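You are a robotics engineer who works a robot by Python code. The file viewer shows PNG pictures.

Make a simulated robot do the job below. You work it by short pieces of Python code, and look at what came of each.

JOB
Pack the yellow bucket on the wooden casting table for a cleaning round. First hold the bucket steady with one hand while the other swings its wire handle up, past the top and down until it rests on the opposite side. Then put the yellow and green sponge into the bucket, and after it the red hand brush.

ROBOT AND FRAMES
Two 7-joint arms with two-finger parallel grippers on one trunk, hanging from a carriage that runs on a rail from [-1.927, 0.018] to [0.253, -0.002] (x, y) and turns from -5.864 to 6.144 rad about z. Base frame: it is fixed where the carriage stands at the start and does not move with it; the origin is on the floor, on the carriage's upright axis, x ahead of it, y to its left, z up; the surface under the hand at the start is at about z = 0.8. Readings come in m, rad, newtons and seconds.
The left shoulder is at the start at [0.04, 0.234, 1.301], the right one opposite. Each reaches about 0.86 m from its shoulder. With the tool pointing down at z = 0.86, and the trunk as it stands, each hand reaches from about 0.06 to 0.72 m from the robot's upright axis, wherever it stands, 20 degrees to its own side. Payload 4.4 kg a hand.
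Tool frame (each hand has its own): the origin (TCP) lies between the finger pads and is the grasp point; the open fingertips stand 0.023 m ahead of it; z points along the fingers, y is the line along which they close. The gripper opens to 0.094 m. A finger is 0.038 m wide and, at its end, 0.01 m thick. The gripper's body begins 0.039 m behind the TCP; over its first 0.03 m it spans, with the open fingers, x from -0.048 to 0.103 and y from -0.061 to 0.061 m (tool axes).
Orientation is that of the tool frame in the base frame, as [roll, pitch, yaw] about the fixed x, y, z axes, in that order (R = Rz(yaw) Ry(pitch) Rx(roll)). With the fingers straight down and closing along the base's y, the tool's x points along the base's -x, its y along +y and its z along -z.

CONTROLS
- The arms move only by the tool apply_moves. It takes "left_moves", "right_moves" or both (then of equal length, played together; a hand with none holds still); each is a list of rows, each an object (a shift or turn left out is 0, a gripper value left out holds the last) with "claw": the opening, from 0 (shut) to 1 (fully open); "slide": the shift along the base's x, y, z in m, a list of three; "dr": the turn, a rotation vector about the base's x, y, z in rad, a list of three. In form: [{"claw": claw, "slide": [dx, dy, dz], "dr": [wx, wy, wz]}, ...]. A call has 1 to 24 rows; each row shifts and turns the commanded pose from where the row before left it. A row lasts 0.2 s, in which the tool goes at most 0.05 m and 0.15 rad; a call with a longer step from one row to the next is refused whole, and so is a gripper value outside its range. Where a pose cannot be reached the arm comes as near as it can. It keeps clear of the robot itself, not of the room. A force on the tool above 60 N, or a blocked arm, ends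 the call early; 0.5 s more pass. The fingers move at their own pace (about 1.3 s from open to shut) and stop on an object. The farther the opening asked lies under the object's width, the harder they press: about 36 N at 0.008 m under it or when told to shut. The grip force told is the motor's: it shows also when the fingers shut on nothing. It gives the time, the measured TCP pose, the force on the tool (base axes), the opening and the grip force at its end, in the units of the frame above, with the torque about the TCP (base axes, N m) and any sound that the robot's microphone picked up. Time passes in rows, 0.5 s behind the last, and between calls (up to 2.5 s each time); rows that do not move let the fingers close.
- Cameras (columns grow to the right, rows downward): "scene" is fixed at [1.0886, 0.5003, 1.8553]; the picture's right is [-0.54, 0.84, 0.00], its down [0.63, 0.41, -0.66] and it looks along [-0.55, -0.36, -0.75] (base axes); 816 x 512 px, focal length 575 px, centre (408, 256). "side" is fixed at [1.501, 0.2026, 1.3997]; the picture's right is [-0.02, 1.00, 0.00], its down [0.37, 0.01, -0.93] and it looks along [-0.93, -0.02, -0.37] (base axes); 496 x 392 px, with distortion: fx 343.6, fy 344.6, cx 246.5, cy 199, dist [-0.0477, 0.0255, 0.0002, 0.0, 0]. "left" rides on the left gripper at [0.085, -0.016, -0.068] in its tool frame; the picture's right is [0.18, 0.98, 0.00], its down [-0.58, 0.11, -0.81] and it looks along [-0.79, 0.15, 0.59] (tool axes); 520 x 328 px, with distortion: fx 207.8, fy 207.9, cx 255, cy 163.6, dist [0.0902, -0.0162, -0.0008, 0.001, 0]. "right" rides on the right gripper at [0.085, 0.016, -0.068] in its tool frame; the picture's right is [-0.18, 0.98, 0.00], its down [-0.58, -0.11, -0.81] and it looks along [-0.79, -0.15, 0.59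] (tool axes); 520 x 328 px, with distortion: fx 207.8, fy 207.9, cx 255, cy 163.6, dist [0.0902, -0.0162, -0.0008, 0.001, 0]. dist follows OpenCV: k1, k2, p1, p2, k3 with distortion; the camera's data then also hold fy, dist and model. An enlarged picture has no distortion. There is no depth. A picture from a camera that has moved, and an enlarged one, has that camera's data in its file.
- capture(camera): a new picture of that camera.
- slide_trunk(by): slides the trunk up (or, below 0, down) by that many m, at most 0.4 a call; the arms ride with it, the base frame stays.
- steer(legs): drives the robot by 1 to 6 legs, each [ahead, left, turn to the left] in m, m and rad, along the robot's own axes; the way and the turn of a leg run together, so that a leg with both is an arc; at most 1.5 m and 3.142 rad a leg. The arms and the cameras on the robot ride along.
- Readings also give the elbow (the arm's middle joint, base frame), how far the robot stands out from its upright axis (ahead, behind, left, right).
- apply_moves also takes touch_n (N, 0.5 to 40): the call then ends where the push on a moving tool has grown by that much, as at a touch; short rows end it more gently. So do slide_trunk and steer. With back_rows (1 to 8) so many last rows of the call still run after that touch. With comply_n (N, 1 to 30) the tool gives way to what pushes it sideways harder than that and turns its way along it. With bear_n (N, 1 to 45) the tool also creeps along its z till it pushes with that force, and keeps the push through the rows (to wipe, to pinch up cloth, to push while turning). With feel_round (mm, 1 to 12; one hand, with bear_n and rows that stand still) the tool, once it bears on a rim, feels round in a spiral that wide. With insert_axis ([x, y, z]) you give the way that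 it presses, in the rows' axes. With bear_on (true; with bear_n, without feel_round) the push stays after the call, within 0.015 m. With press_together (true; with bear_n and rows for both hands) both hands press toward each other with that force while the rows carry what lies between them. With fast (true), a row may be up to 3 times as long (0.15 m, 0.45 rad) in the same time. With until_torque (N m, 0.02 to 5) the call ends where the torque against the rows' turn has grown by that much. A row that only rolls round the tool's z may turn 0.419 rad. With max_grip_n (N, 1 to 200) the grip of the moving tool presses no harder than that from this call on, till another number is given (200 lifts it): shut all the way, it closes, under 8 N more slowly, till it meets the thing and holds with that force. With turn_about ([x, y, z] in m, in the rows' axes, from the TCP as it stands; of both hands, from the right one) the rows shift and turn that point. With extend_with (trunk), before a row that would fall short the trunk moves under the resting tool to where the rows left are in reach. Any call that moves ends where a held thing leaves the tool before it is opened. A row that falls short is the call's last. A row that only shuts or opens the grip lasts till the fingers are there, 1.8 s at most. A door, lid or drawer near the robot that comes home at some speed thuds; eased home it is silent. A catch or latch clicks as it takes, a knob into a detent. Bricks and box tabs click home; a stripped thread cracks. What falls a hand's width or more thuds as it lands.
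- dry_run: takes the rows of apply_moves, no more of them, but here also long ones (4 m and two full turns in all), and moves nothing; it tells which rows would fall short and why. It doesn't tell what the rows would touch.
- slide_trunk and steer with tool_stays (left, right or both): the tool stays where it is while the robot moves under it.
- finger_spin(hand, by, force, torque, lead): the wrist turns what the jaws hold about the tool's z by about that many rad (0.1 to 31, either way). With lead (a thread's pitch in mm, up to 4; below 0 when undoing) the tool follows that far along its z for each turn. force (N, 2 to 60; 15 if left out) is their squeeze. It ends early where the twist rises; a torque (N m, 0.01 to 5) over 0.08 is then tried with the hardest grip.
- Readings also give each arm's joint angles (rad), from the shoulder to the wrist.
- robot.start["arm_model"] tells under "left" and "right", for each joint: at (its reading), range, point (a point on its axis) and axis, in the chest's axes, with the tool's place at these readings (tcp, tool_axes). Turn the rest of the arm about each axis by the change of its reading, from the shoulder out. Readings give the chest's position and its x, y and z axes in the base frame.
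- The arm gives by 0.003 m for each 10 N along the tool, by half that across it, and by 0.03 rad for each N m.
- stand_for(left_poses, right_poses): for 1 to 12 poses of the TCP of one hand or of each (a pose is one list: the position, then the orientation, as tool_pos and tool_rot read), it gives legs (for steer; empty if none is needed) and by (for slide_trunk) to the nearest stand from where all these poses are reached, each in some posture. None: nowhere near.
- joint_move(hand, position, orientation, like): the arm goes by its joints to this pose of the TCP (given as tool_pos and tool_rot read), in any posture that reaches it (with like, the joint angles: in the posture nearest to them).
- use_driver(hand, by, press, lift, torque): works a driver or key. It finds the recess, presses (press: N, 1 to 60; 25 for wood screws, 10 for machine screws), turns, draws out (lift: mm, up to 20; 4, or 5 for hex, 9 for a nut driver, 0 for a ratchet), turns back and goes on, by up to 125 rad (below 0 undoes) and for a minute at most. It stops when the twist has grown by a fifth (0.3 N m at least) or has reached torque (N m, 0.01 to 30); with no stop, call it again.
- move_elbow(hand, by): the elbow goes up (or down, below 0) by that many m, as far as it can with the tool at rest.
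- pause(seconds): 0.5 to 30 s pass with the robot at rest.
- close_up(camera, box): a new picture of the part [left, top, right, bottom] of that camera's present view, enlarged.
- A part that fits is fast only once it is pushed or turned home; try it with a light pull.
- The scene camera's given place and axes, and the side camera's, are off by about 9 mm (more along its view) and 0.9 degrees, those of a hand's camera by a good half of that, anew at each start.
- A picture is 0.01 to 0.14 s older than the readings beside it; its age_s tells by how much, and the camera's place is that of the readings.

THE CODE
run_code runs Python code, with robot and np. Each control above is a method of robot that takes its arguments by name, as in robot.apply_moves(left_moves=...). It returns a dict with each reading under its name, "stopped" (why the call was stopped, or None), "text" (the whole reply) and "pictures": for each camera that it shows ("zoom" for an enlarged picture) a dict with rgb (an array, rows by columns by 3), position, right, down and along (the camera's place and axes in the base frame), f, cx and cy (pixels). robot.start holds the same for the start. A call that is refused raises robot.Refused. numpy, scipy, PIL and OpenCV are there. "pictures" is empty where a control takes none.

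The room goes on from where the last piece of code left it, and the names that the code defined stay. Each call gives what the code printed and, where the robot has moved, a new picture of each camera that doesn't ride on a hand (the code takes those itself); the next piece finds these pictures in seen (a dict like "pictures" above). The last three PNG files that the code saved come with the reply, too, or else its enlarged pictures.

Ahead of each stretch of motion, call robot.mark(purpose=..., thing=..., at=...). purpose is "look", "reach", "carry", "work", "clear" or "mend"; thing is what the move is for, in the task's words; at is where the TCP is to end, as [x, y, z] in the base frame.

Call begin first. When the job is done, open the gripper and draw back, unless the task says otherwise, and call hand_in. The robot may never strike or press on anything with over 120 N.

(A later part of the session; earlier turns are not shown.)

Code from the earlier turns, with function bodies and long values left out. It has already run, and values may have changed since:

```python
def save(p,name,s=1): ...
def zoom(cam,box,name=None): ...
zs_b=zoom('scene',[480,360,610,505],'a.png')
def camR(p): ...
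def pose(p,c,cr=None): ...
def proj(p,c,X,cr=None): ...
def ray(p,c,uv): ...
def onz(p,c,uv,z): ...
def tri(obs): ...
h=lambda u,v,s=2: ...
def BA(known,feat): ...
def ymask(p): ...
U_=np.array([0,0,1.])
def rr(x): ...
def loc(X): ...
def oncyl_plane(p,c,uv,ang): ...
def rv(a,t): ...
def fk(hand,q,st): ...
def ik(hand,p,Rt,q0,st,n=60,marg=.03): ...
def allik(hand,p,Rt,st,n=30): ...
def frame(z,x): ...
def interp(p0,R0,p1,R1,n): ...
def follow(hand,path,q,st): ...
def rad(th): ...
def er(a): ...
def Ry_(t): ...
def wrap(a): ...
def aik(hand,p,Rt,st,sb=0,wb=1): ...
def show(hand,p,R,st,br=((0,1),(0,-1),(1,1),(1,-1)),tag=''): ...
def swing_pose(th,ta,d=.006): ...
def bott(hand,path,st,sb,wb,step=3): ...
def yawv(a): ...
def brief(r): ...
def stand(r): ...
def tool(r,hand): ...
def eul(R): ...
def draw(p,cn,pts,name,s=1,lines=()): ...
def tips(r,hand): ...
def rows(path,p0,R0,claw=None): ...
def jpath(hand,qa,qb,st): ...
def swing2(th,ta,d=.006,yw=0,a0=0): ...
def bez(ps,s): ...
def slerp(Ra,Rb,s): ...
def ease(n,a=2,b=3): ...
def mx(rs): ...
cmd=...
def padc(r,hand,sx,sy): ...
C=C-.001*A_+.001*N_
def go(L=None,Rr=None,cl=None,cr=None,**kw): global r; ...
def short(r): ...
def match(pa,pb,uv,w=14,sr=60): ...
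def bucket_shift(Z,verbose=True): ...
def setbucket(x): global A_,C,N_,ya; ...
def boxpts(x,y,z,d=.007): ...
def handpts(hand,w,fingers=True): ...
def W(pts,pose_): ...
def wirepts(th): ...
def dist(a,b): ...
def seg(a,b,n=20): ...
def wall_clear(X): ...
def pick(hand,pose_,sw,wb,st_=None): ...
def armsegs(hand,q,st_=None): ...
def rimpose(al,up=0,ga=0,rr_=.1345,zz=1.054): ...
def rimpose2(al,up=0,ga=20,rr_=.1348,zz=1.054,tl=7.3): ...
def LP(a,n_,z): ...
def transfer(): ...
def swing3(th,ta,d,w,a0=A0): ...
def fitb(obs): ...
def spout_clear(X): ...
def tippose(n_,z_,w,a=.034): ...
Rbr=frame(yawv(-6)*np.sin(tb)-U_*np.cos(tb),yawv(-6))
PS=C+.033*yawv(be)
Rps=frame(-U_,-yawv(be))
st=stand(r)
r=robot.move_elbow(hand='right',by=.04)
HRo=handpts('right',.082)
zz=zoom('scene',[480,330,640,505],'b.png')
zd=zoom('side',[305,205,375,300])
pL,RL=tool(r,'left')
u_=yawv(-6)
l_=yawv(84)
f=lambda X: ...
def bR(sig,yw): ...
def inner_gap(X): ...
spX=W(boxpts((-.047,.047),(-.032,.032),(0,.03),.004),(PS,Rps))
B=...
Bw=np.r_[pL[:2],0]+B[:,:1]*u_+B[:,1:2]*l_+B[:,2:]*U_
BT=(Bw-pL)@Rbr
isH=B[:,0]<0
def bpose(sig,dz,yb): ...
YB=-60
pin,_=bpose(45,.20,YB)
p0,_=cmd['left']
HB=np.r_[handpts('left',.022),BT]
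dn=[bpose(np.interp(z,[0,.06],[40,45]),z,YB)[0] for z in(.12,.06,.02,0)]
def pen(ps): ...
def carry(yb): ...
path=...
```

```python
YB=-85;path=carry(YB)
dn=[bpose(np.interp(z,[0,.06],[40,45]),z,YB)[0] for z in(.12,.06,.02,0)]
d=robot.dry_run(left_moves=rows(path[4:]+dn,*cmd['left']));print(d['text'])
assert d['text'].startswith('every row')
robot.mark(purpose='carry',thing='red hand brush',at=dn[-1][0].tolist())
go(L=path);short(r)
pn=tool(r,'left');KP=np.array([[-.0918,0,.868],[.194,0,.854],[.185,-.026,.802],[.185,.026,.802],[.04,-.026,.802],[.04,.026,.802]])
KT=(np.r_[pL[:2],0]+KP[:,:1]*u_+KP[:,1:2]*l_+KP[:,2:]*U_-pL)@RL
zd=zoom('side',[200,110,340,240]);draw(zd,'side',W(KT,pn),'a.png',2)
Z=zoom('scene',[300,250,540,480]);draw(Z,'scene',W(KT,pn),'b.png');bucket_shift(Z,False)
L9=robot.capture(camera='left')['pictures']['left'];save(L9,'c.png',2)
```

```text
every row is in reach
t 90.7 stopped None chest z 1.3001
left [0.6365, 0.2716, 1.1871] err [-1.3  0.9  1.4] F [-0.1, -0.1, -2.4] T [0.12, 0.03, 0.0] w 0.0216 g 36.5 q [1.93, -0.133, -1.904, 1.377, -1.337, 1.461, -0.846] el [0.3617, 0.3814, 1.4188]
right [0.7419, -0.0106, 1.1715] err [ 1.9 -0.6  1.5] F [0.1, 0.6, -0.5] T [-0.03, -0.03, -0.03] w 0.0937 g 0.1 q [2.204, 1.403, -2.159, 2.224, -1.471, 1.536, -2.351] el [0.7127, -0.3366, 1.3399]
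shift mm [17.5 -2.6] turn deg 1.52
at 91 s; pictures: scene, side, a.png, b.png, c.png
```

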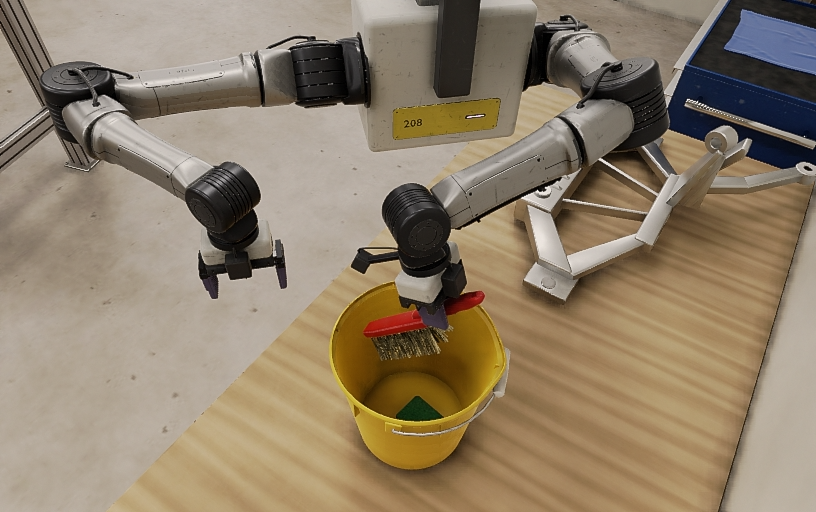

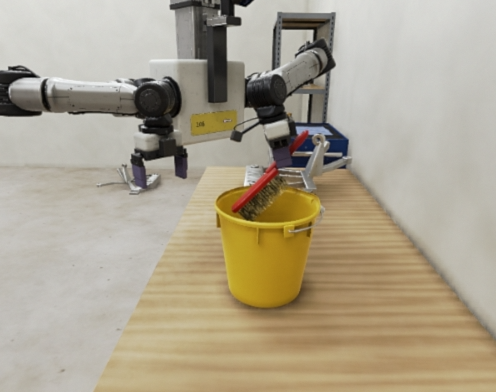

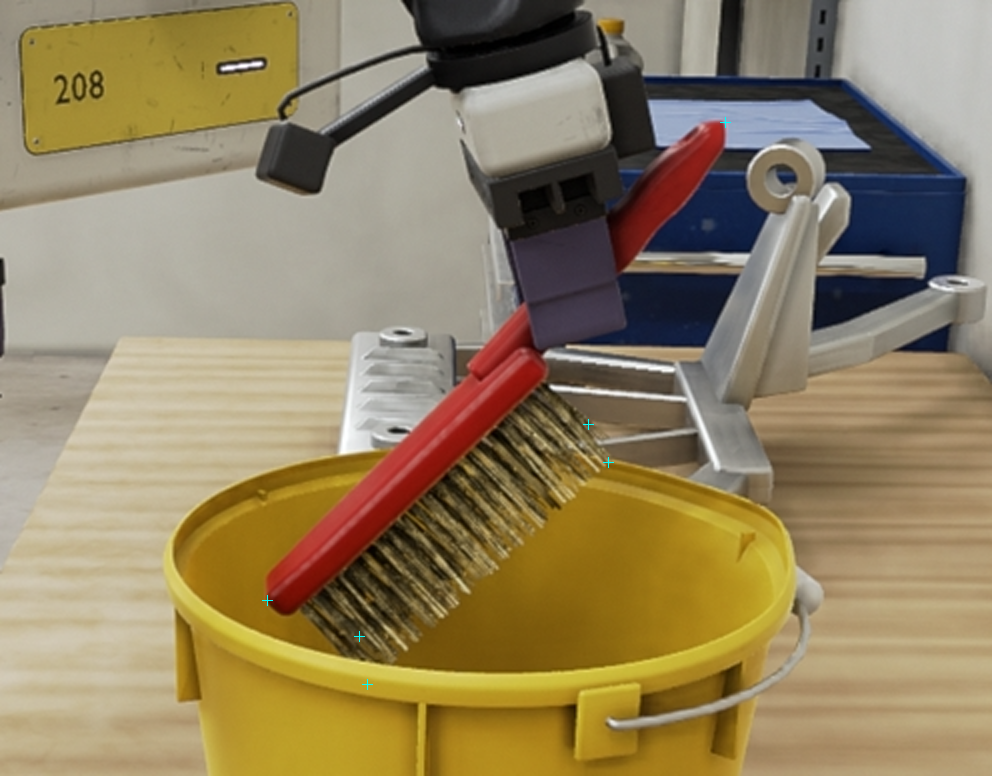

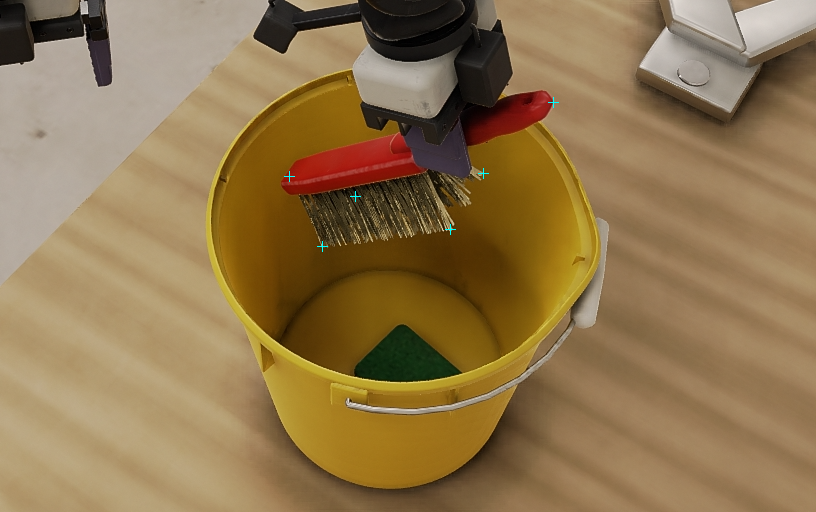

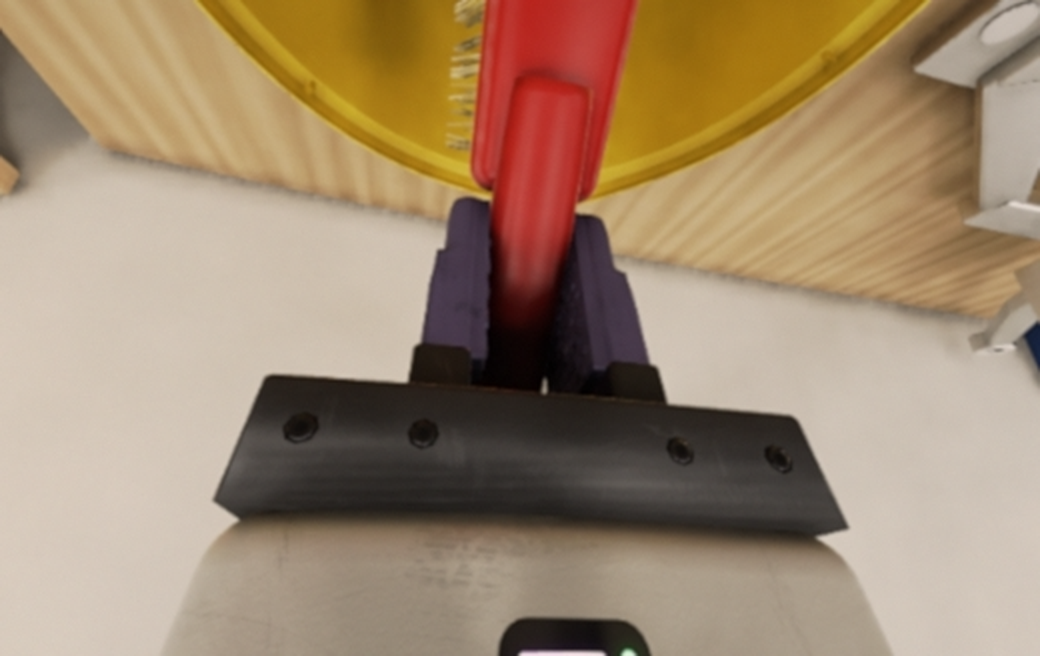

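```python
dzs=.2-(.2-.016)*ease(10,2,3)
dn=[bpose(np.interp(z,[0,.09],[39.5,45]),z,YB)[0] for z in dzs]
go(L=dn);short(r)
print('forearm',wall_clear(armsegs('left',np.array(r['left_joint angles']))))
if r['stopped'] is None:
    dn=[bpose(np.interp(z,[0,.09],[39.5,45]),z,YB)[0] for z in(.012,.008,.005,.003,.001,-.001,-.003,-.004)]
    go(L=dn,touch_n=1.5);short(r)
pn=tool(r,'left');print('lowest',W(BT,pn)[:,2].min())
Z=zoom('scene',[300,250,540,480]);draw(Z,'scene',W(KT,pn),'b.png');bucket_shift(Z)
L9=robot.capture(camera='left')['pictures']['left'];save(L9,'c.png',2)
zd=zoom('side',[200,130,340,240]);draw(zd,'side',W(KT,pn),'a.png',2)
```

```text
t 93.0 stopped None chest z 1.2998
left [0.6345, 0.2846, 0.9936] err [-2.2  1.  -0.7] F [0.2, 0.5, -1.9] T [0.12, -0.01, -0.01] w 0.0216 g 36.2 q [1.616, -0.157, -2.094, 1.293, -1.518, 1.201, -0.824] el [0.3801, 0.3915, 1.2997]
right [0.742, -0.0107, 1.1715] err [ 2.  -0.7  1.5] F [-0.2, -0.1, 0.9] T [0.0, -0.01, -0.03] w 0.0937 g 0.2 q [2.204, 1.403, -2.159, 2.224, -1.471, 1.536, -2.351] el [0.7104, -0.3373, 1.339]
forearm 0.1305275692082797
t 95.3 stopped stopped in row 8 (left hand): the force on the tool changed by as much as was asked; the commanded pose now lies on the row's line, as far along as the tool got chest z 1.2998
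left [0.6344, 0.2839, 0.9751] err [0. 0. 0.] F [-0.3, 0.0, -2.3] T [0.1, 0.02, -0.02] w 0.0216 g 36.3 q [1.574, -0.161, -2.101, 1.26, -1.527, 1.18, -0.84] el [0.3839, 0.3909, 1.285]
right [0.7419, -0.0106, 1.1715] err [ 1.9 -0.6  1.5] F [-0.6, 0.0, -0.3] T [0.0, 0.03, 0.01] w 0.0937 g 0.0 q [2.204, 1.403, -2.159, 2.224, -1.471, 1.536, -2.351] el [0.7104, -0.3373, 1.339]
   stopped in row 8 (left hand) : the force on the tool changed by as much as was asked; the commanded pose now lies on the row's line, as far along as the tool got
lowest 0.8041215676583192
(357, 70) 0.94 [12.7 -0.6  0. ]
(523, 102) 0.28 [26.8 35.  -0. ]
(588, 244) 0.8 [14.3 -0.1  0. ]
(233, 170) 0.9 [11.8 -1.3  0. ]
(376, 385) 0.38 [13.7 -2.4  0. ]
(465, 390) 0.43 [-33.5   8.2   0. ]
shift mm [13.  -1.1] turn deg -0.37
at 95 s; pictures: scene, side, b.png, c.png, a.png
```

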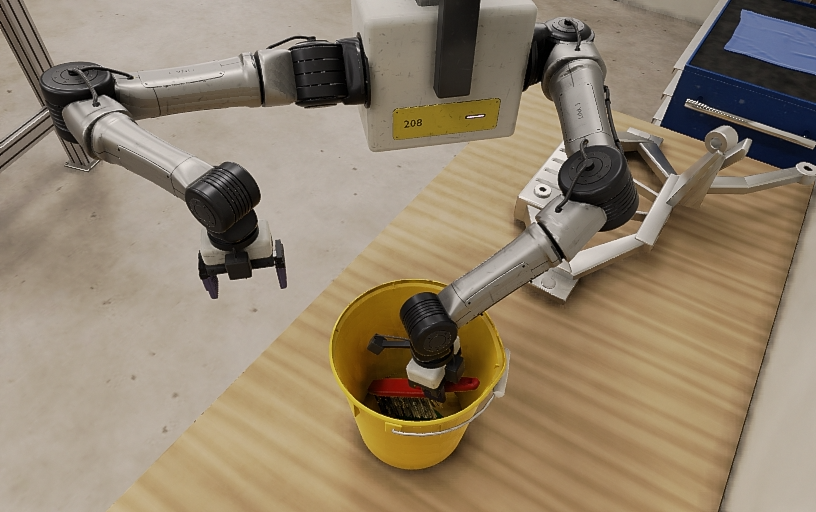

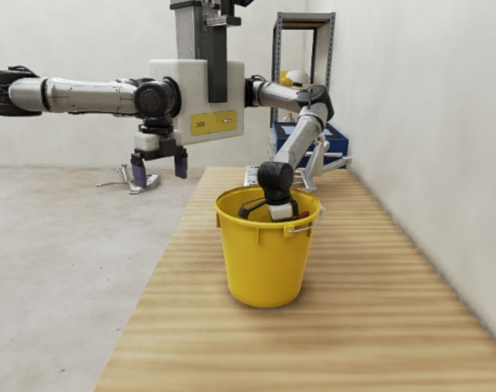

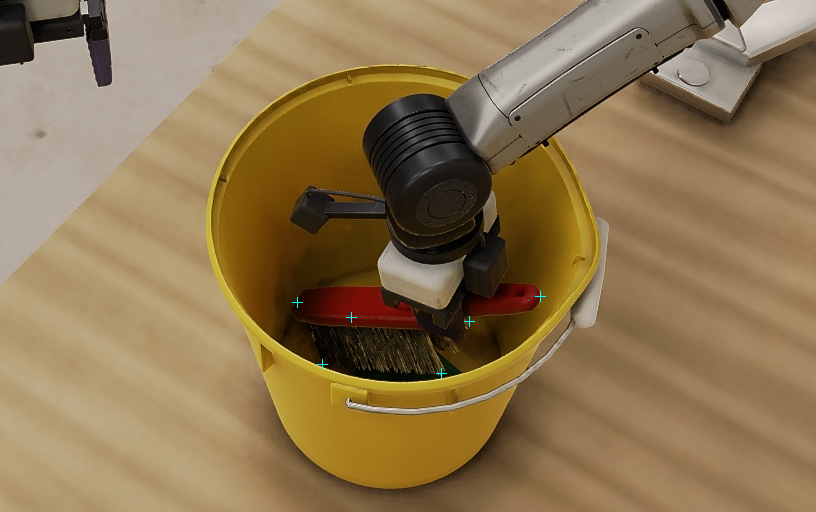

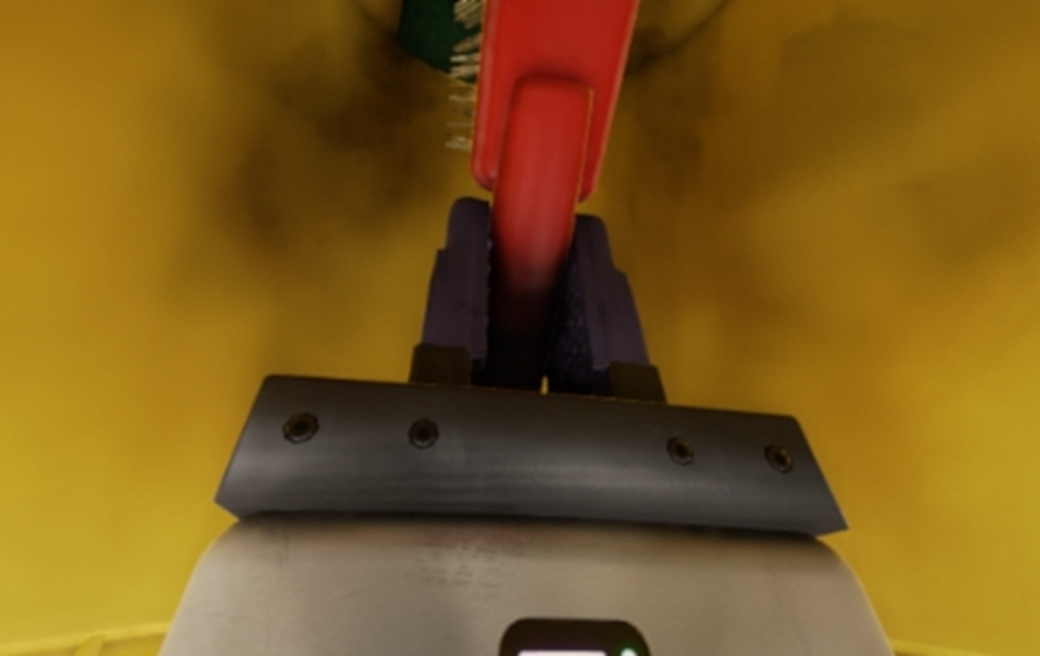

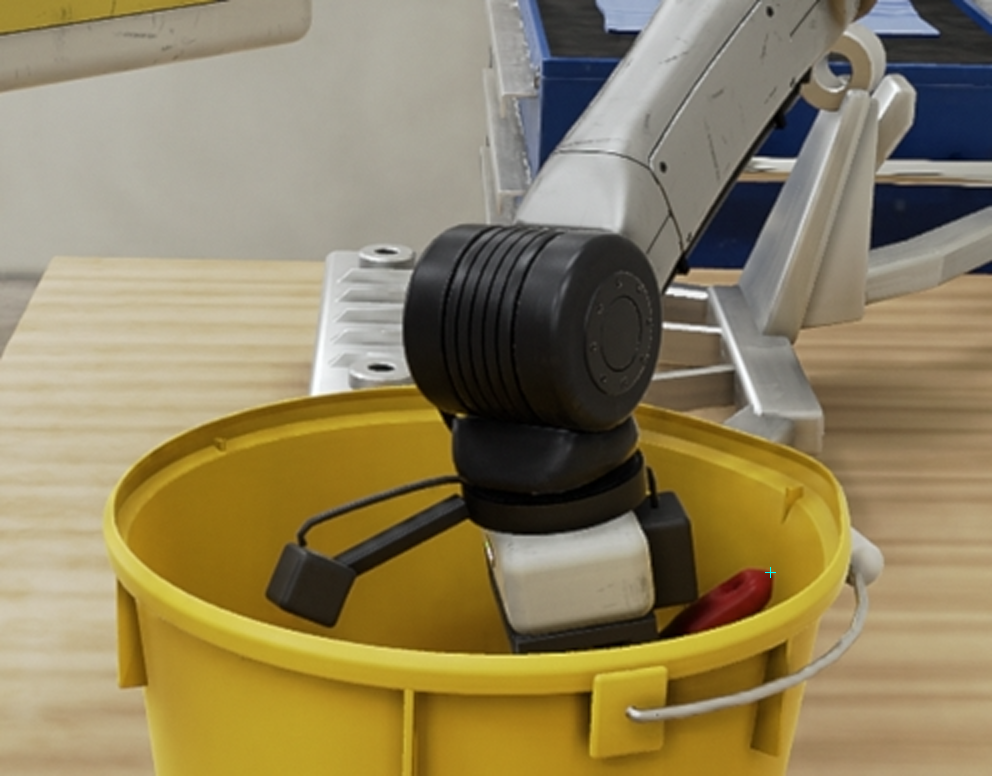

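```python
eL=np.array([.45,.44,1.19])
robot.mark(purpose='clear',thing='red hand brush',at=eL.tolist())
go(L=[cmd['left']]*2,cl=[.32,.6]);short(r)
Z=zoom('scene',[300,250,540,480],'b.png');bucket_shift(Z,False)
L9=robot.capture(camera='left')['pictures']['left'];save(L9,'c.png',2)
zd=zoom('side',[200,130,340,240]);save(zd,'a.png',2)
```

```text
t 96.8 stopped None chest z 1.2998
left [0.6351, 0.2851, 0.9746] err [ 0.7  1.2 -0.5] F [0.1, -0.2, -1.5] T [0.01, -0.04, 0.0] w 0.0569 g 0.0 q [1.573, -0.162, -2.101, 1.255, -1.525, 1.18, -0.843] el [0.3839, 0.3909, 1.285]
right [0.742, -0.0106, 1.1715] err [ 2.  -0.6  1.5] F [0.8, -0.2, -0.4] T [0.0, 0.0, 0.03] w 0.0937 g 0.0 q [2.204, 1.403, -2.159, 2.224, -1.471, 1.536, -2.351] el [0.7104, -0.3373, 1.339]
   left_mean force : [0.01, -0.18, -0.43]
   right_mean force : [0.04, 0.06, 0.1]
shift mm [13.  -0.8] turn deg -0.52
at 97 s; pictures: scene, side, b.png, c.png, a.png
```

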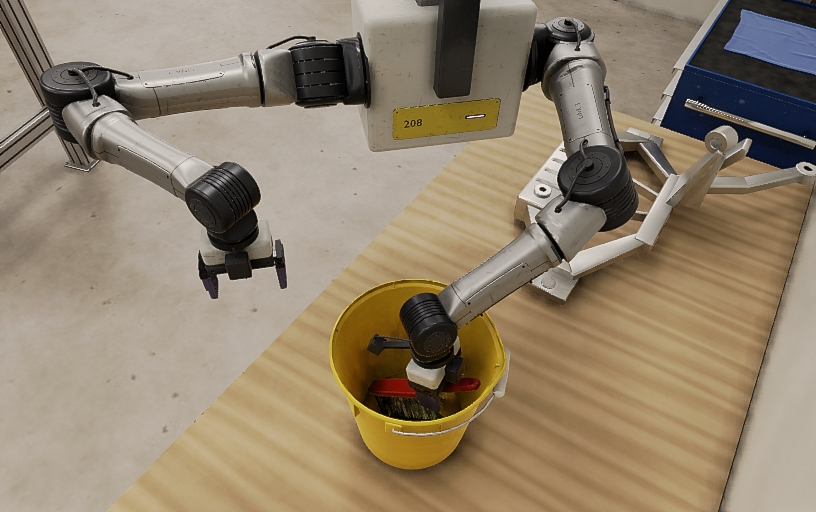

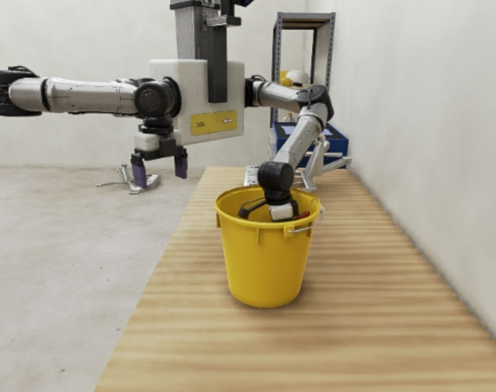

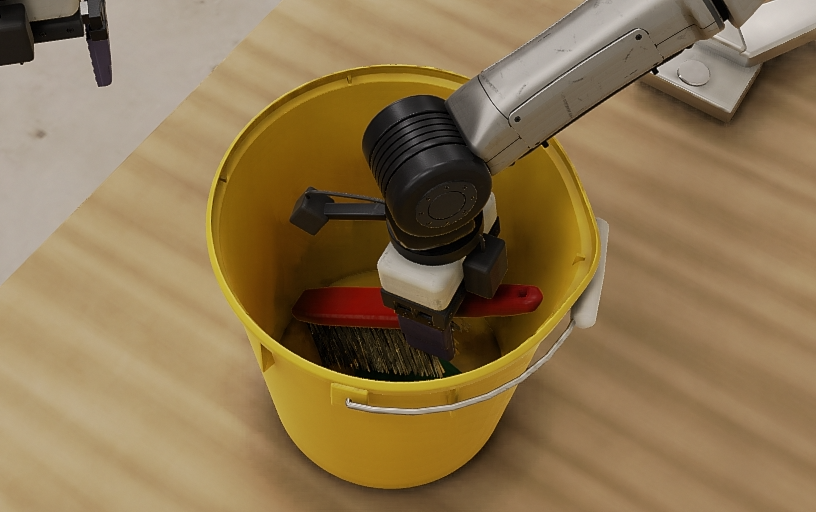

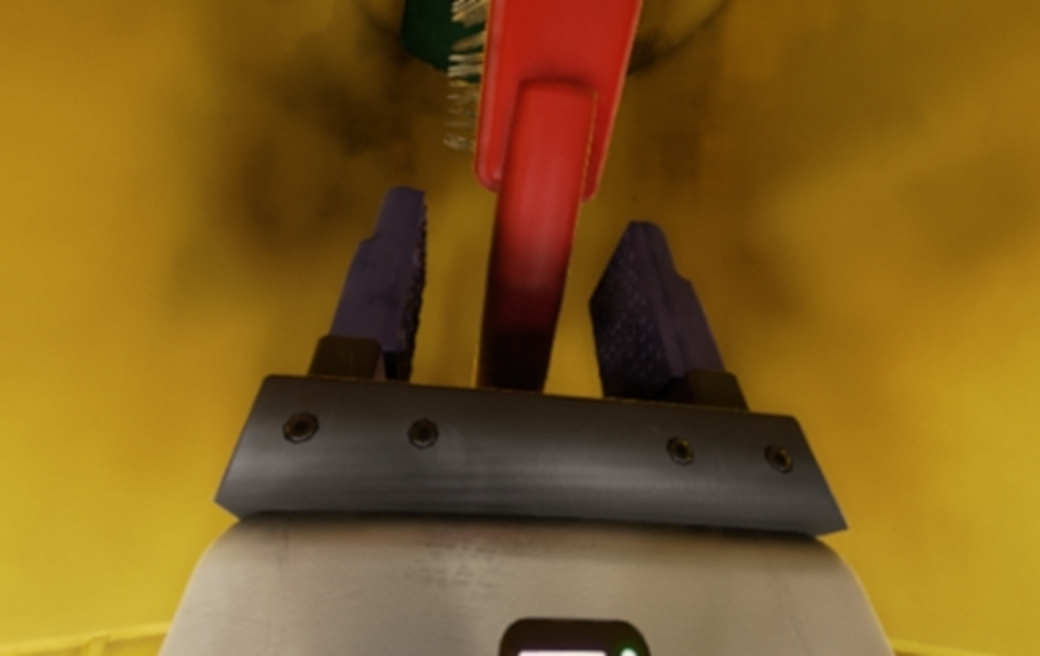

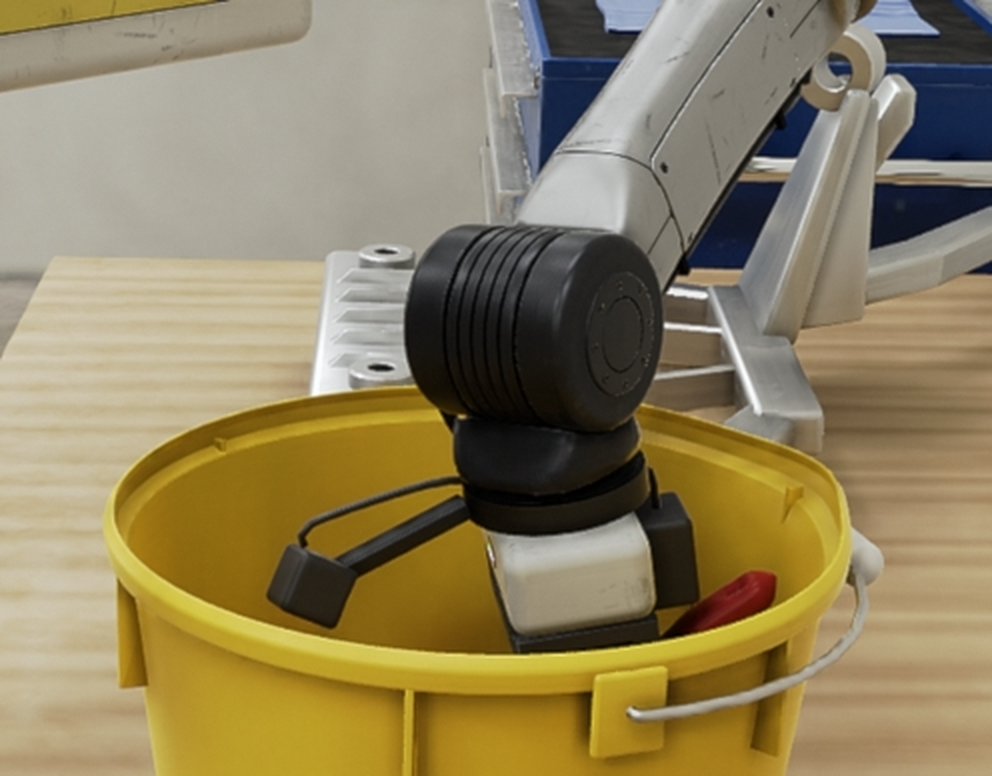

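```python
p0,R0_=cmd['left'];Re_=frame(-U_,yawv(-60))
path=[(bez([p0,p0-.15*R0_[:,2],[.62,.27,1.21],eL],s),slerp(R0_,Re_,np.clip((s-.3)/.7,0,1))) for s in ease(14,2,3)]
HLo=handpts('left',.094);wc=[wall_clear(W(HLo,pp)).round(3).item() for pp in path];print(wc,mx(rows(path,*cmd['left'])))
d=robot.dry_run(left_moves=rows(path,*cmd['left']));print(d['text'])
assert d['text'].startswith('every row') and min(wc)>.02
go(L=path,cl=1.);short(r)
Z=zoom('scene',[300,250,540,480],'b.png');bucket_shift(Z,False)
zd=zoom('side',[190,165,350,315]);save(zd,'a.png',2)
```

```text
[0.03, 0.035, 0.041, 0.042, 0.043, 0.052, 0.064, 0.077, 0.088, 0.098, 0.105, 0.121, 0.138, 0.148] (np.float64(0.0444), np.float64(0.058))
every row is in reach
t 100.1 stopped None chest z 1.3001
left [0.4516, 0.4403, 1.1889] err [ 1.6  0.3 -1.1] F [-0.4, 0.3, -0.6] T [0.0, 0.02, 0.01] w 0.094 g 0.0 q [1.963, 0.593, -1.941, 1.887, -1.306, 1.34, -0.635] el [0.1456, 0.5377, 1.4161]
right [0.7421, -0.0106, 1.1716] err [ 2.1 -0.6  1.6] F [-0.3, 0.2, 0.4] T [-0.02, 0.03, -0.01] w 0.0937 g 0.0 q [2.204, 1.403, -2.159, 2.224, -1.471, 1.536, -2.351] el [0.7104, -0.3373, 1.339]
shift mm [13.1 -0.6] turn deg -0.58
at 100 s; pictures: scene, side, b.png, a.png
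```

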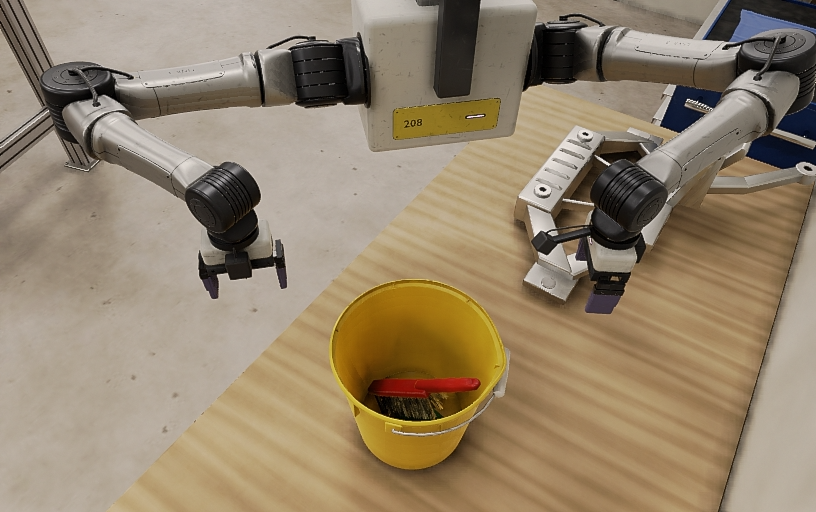

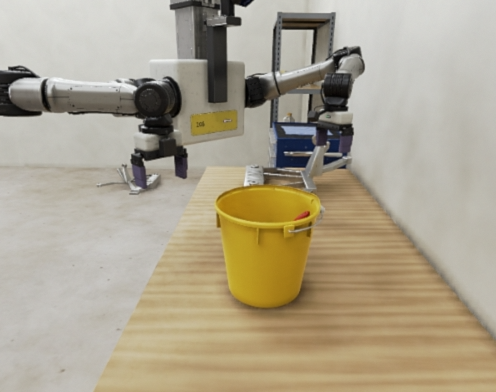

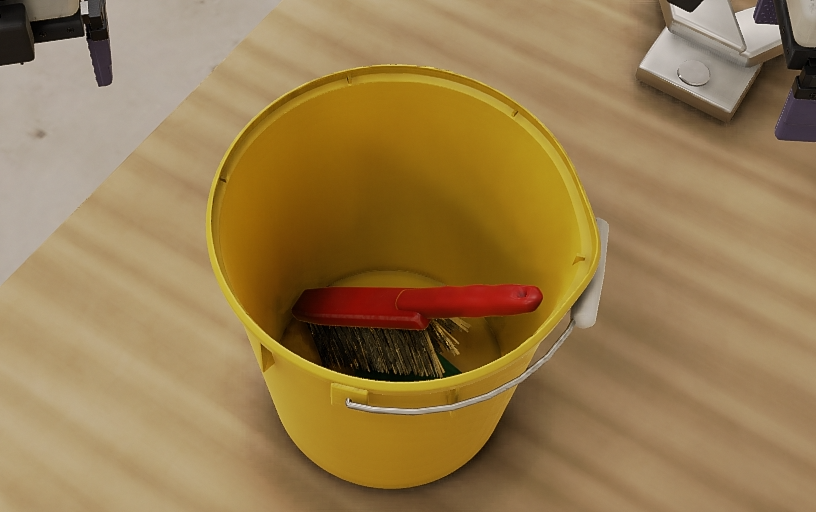

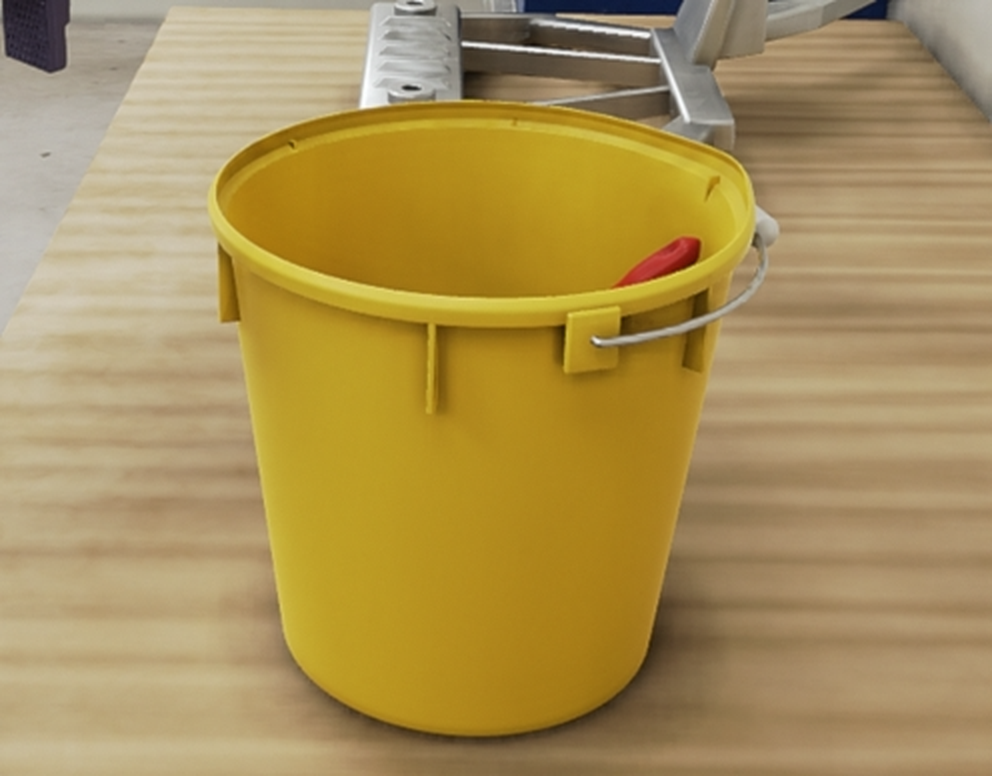

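Request:
hand_in()

```text
Handed in.
```

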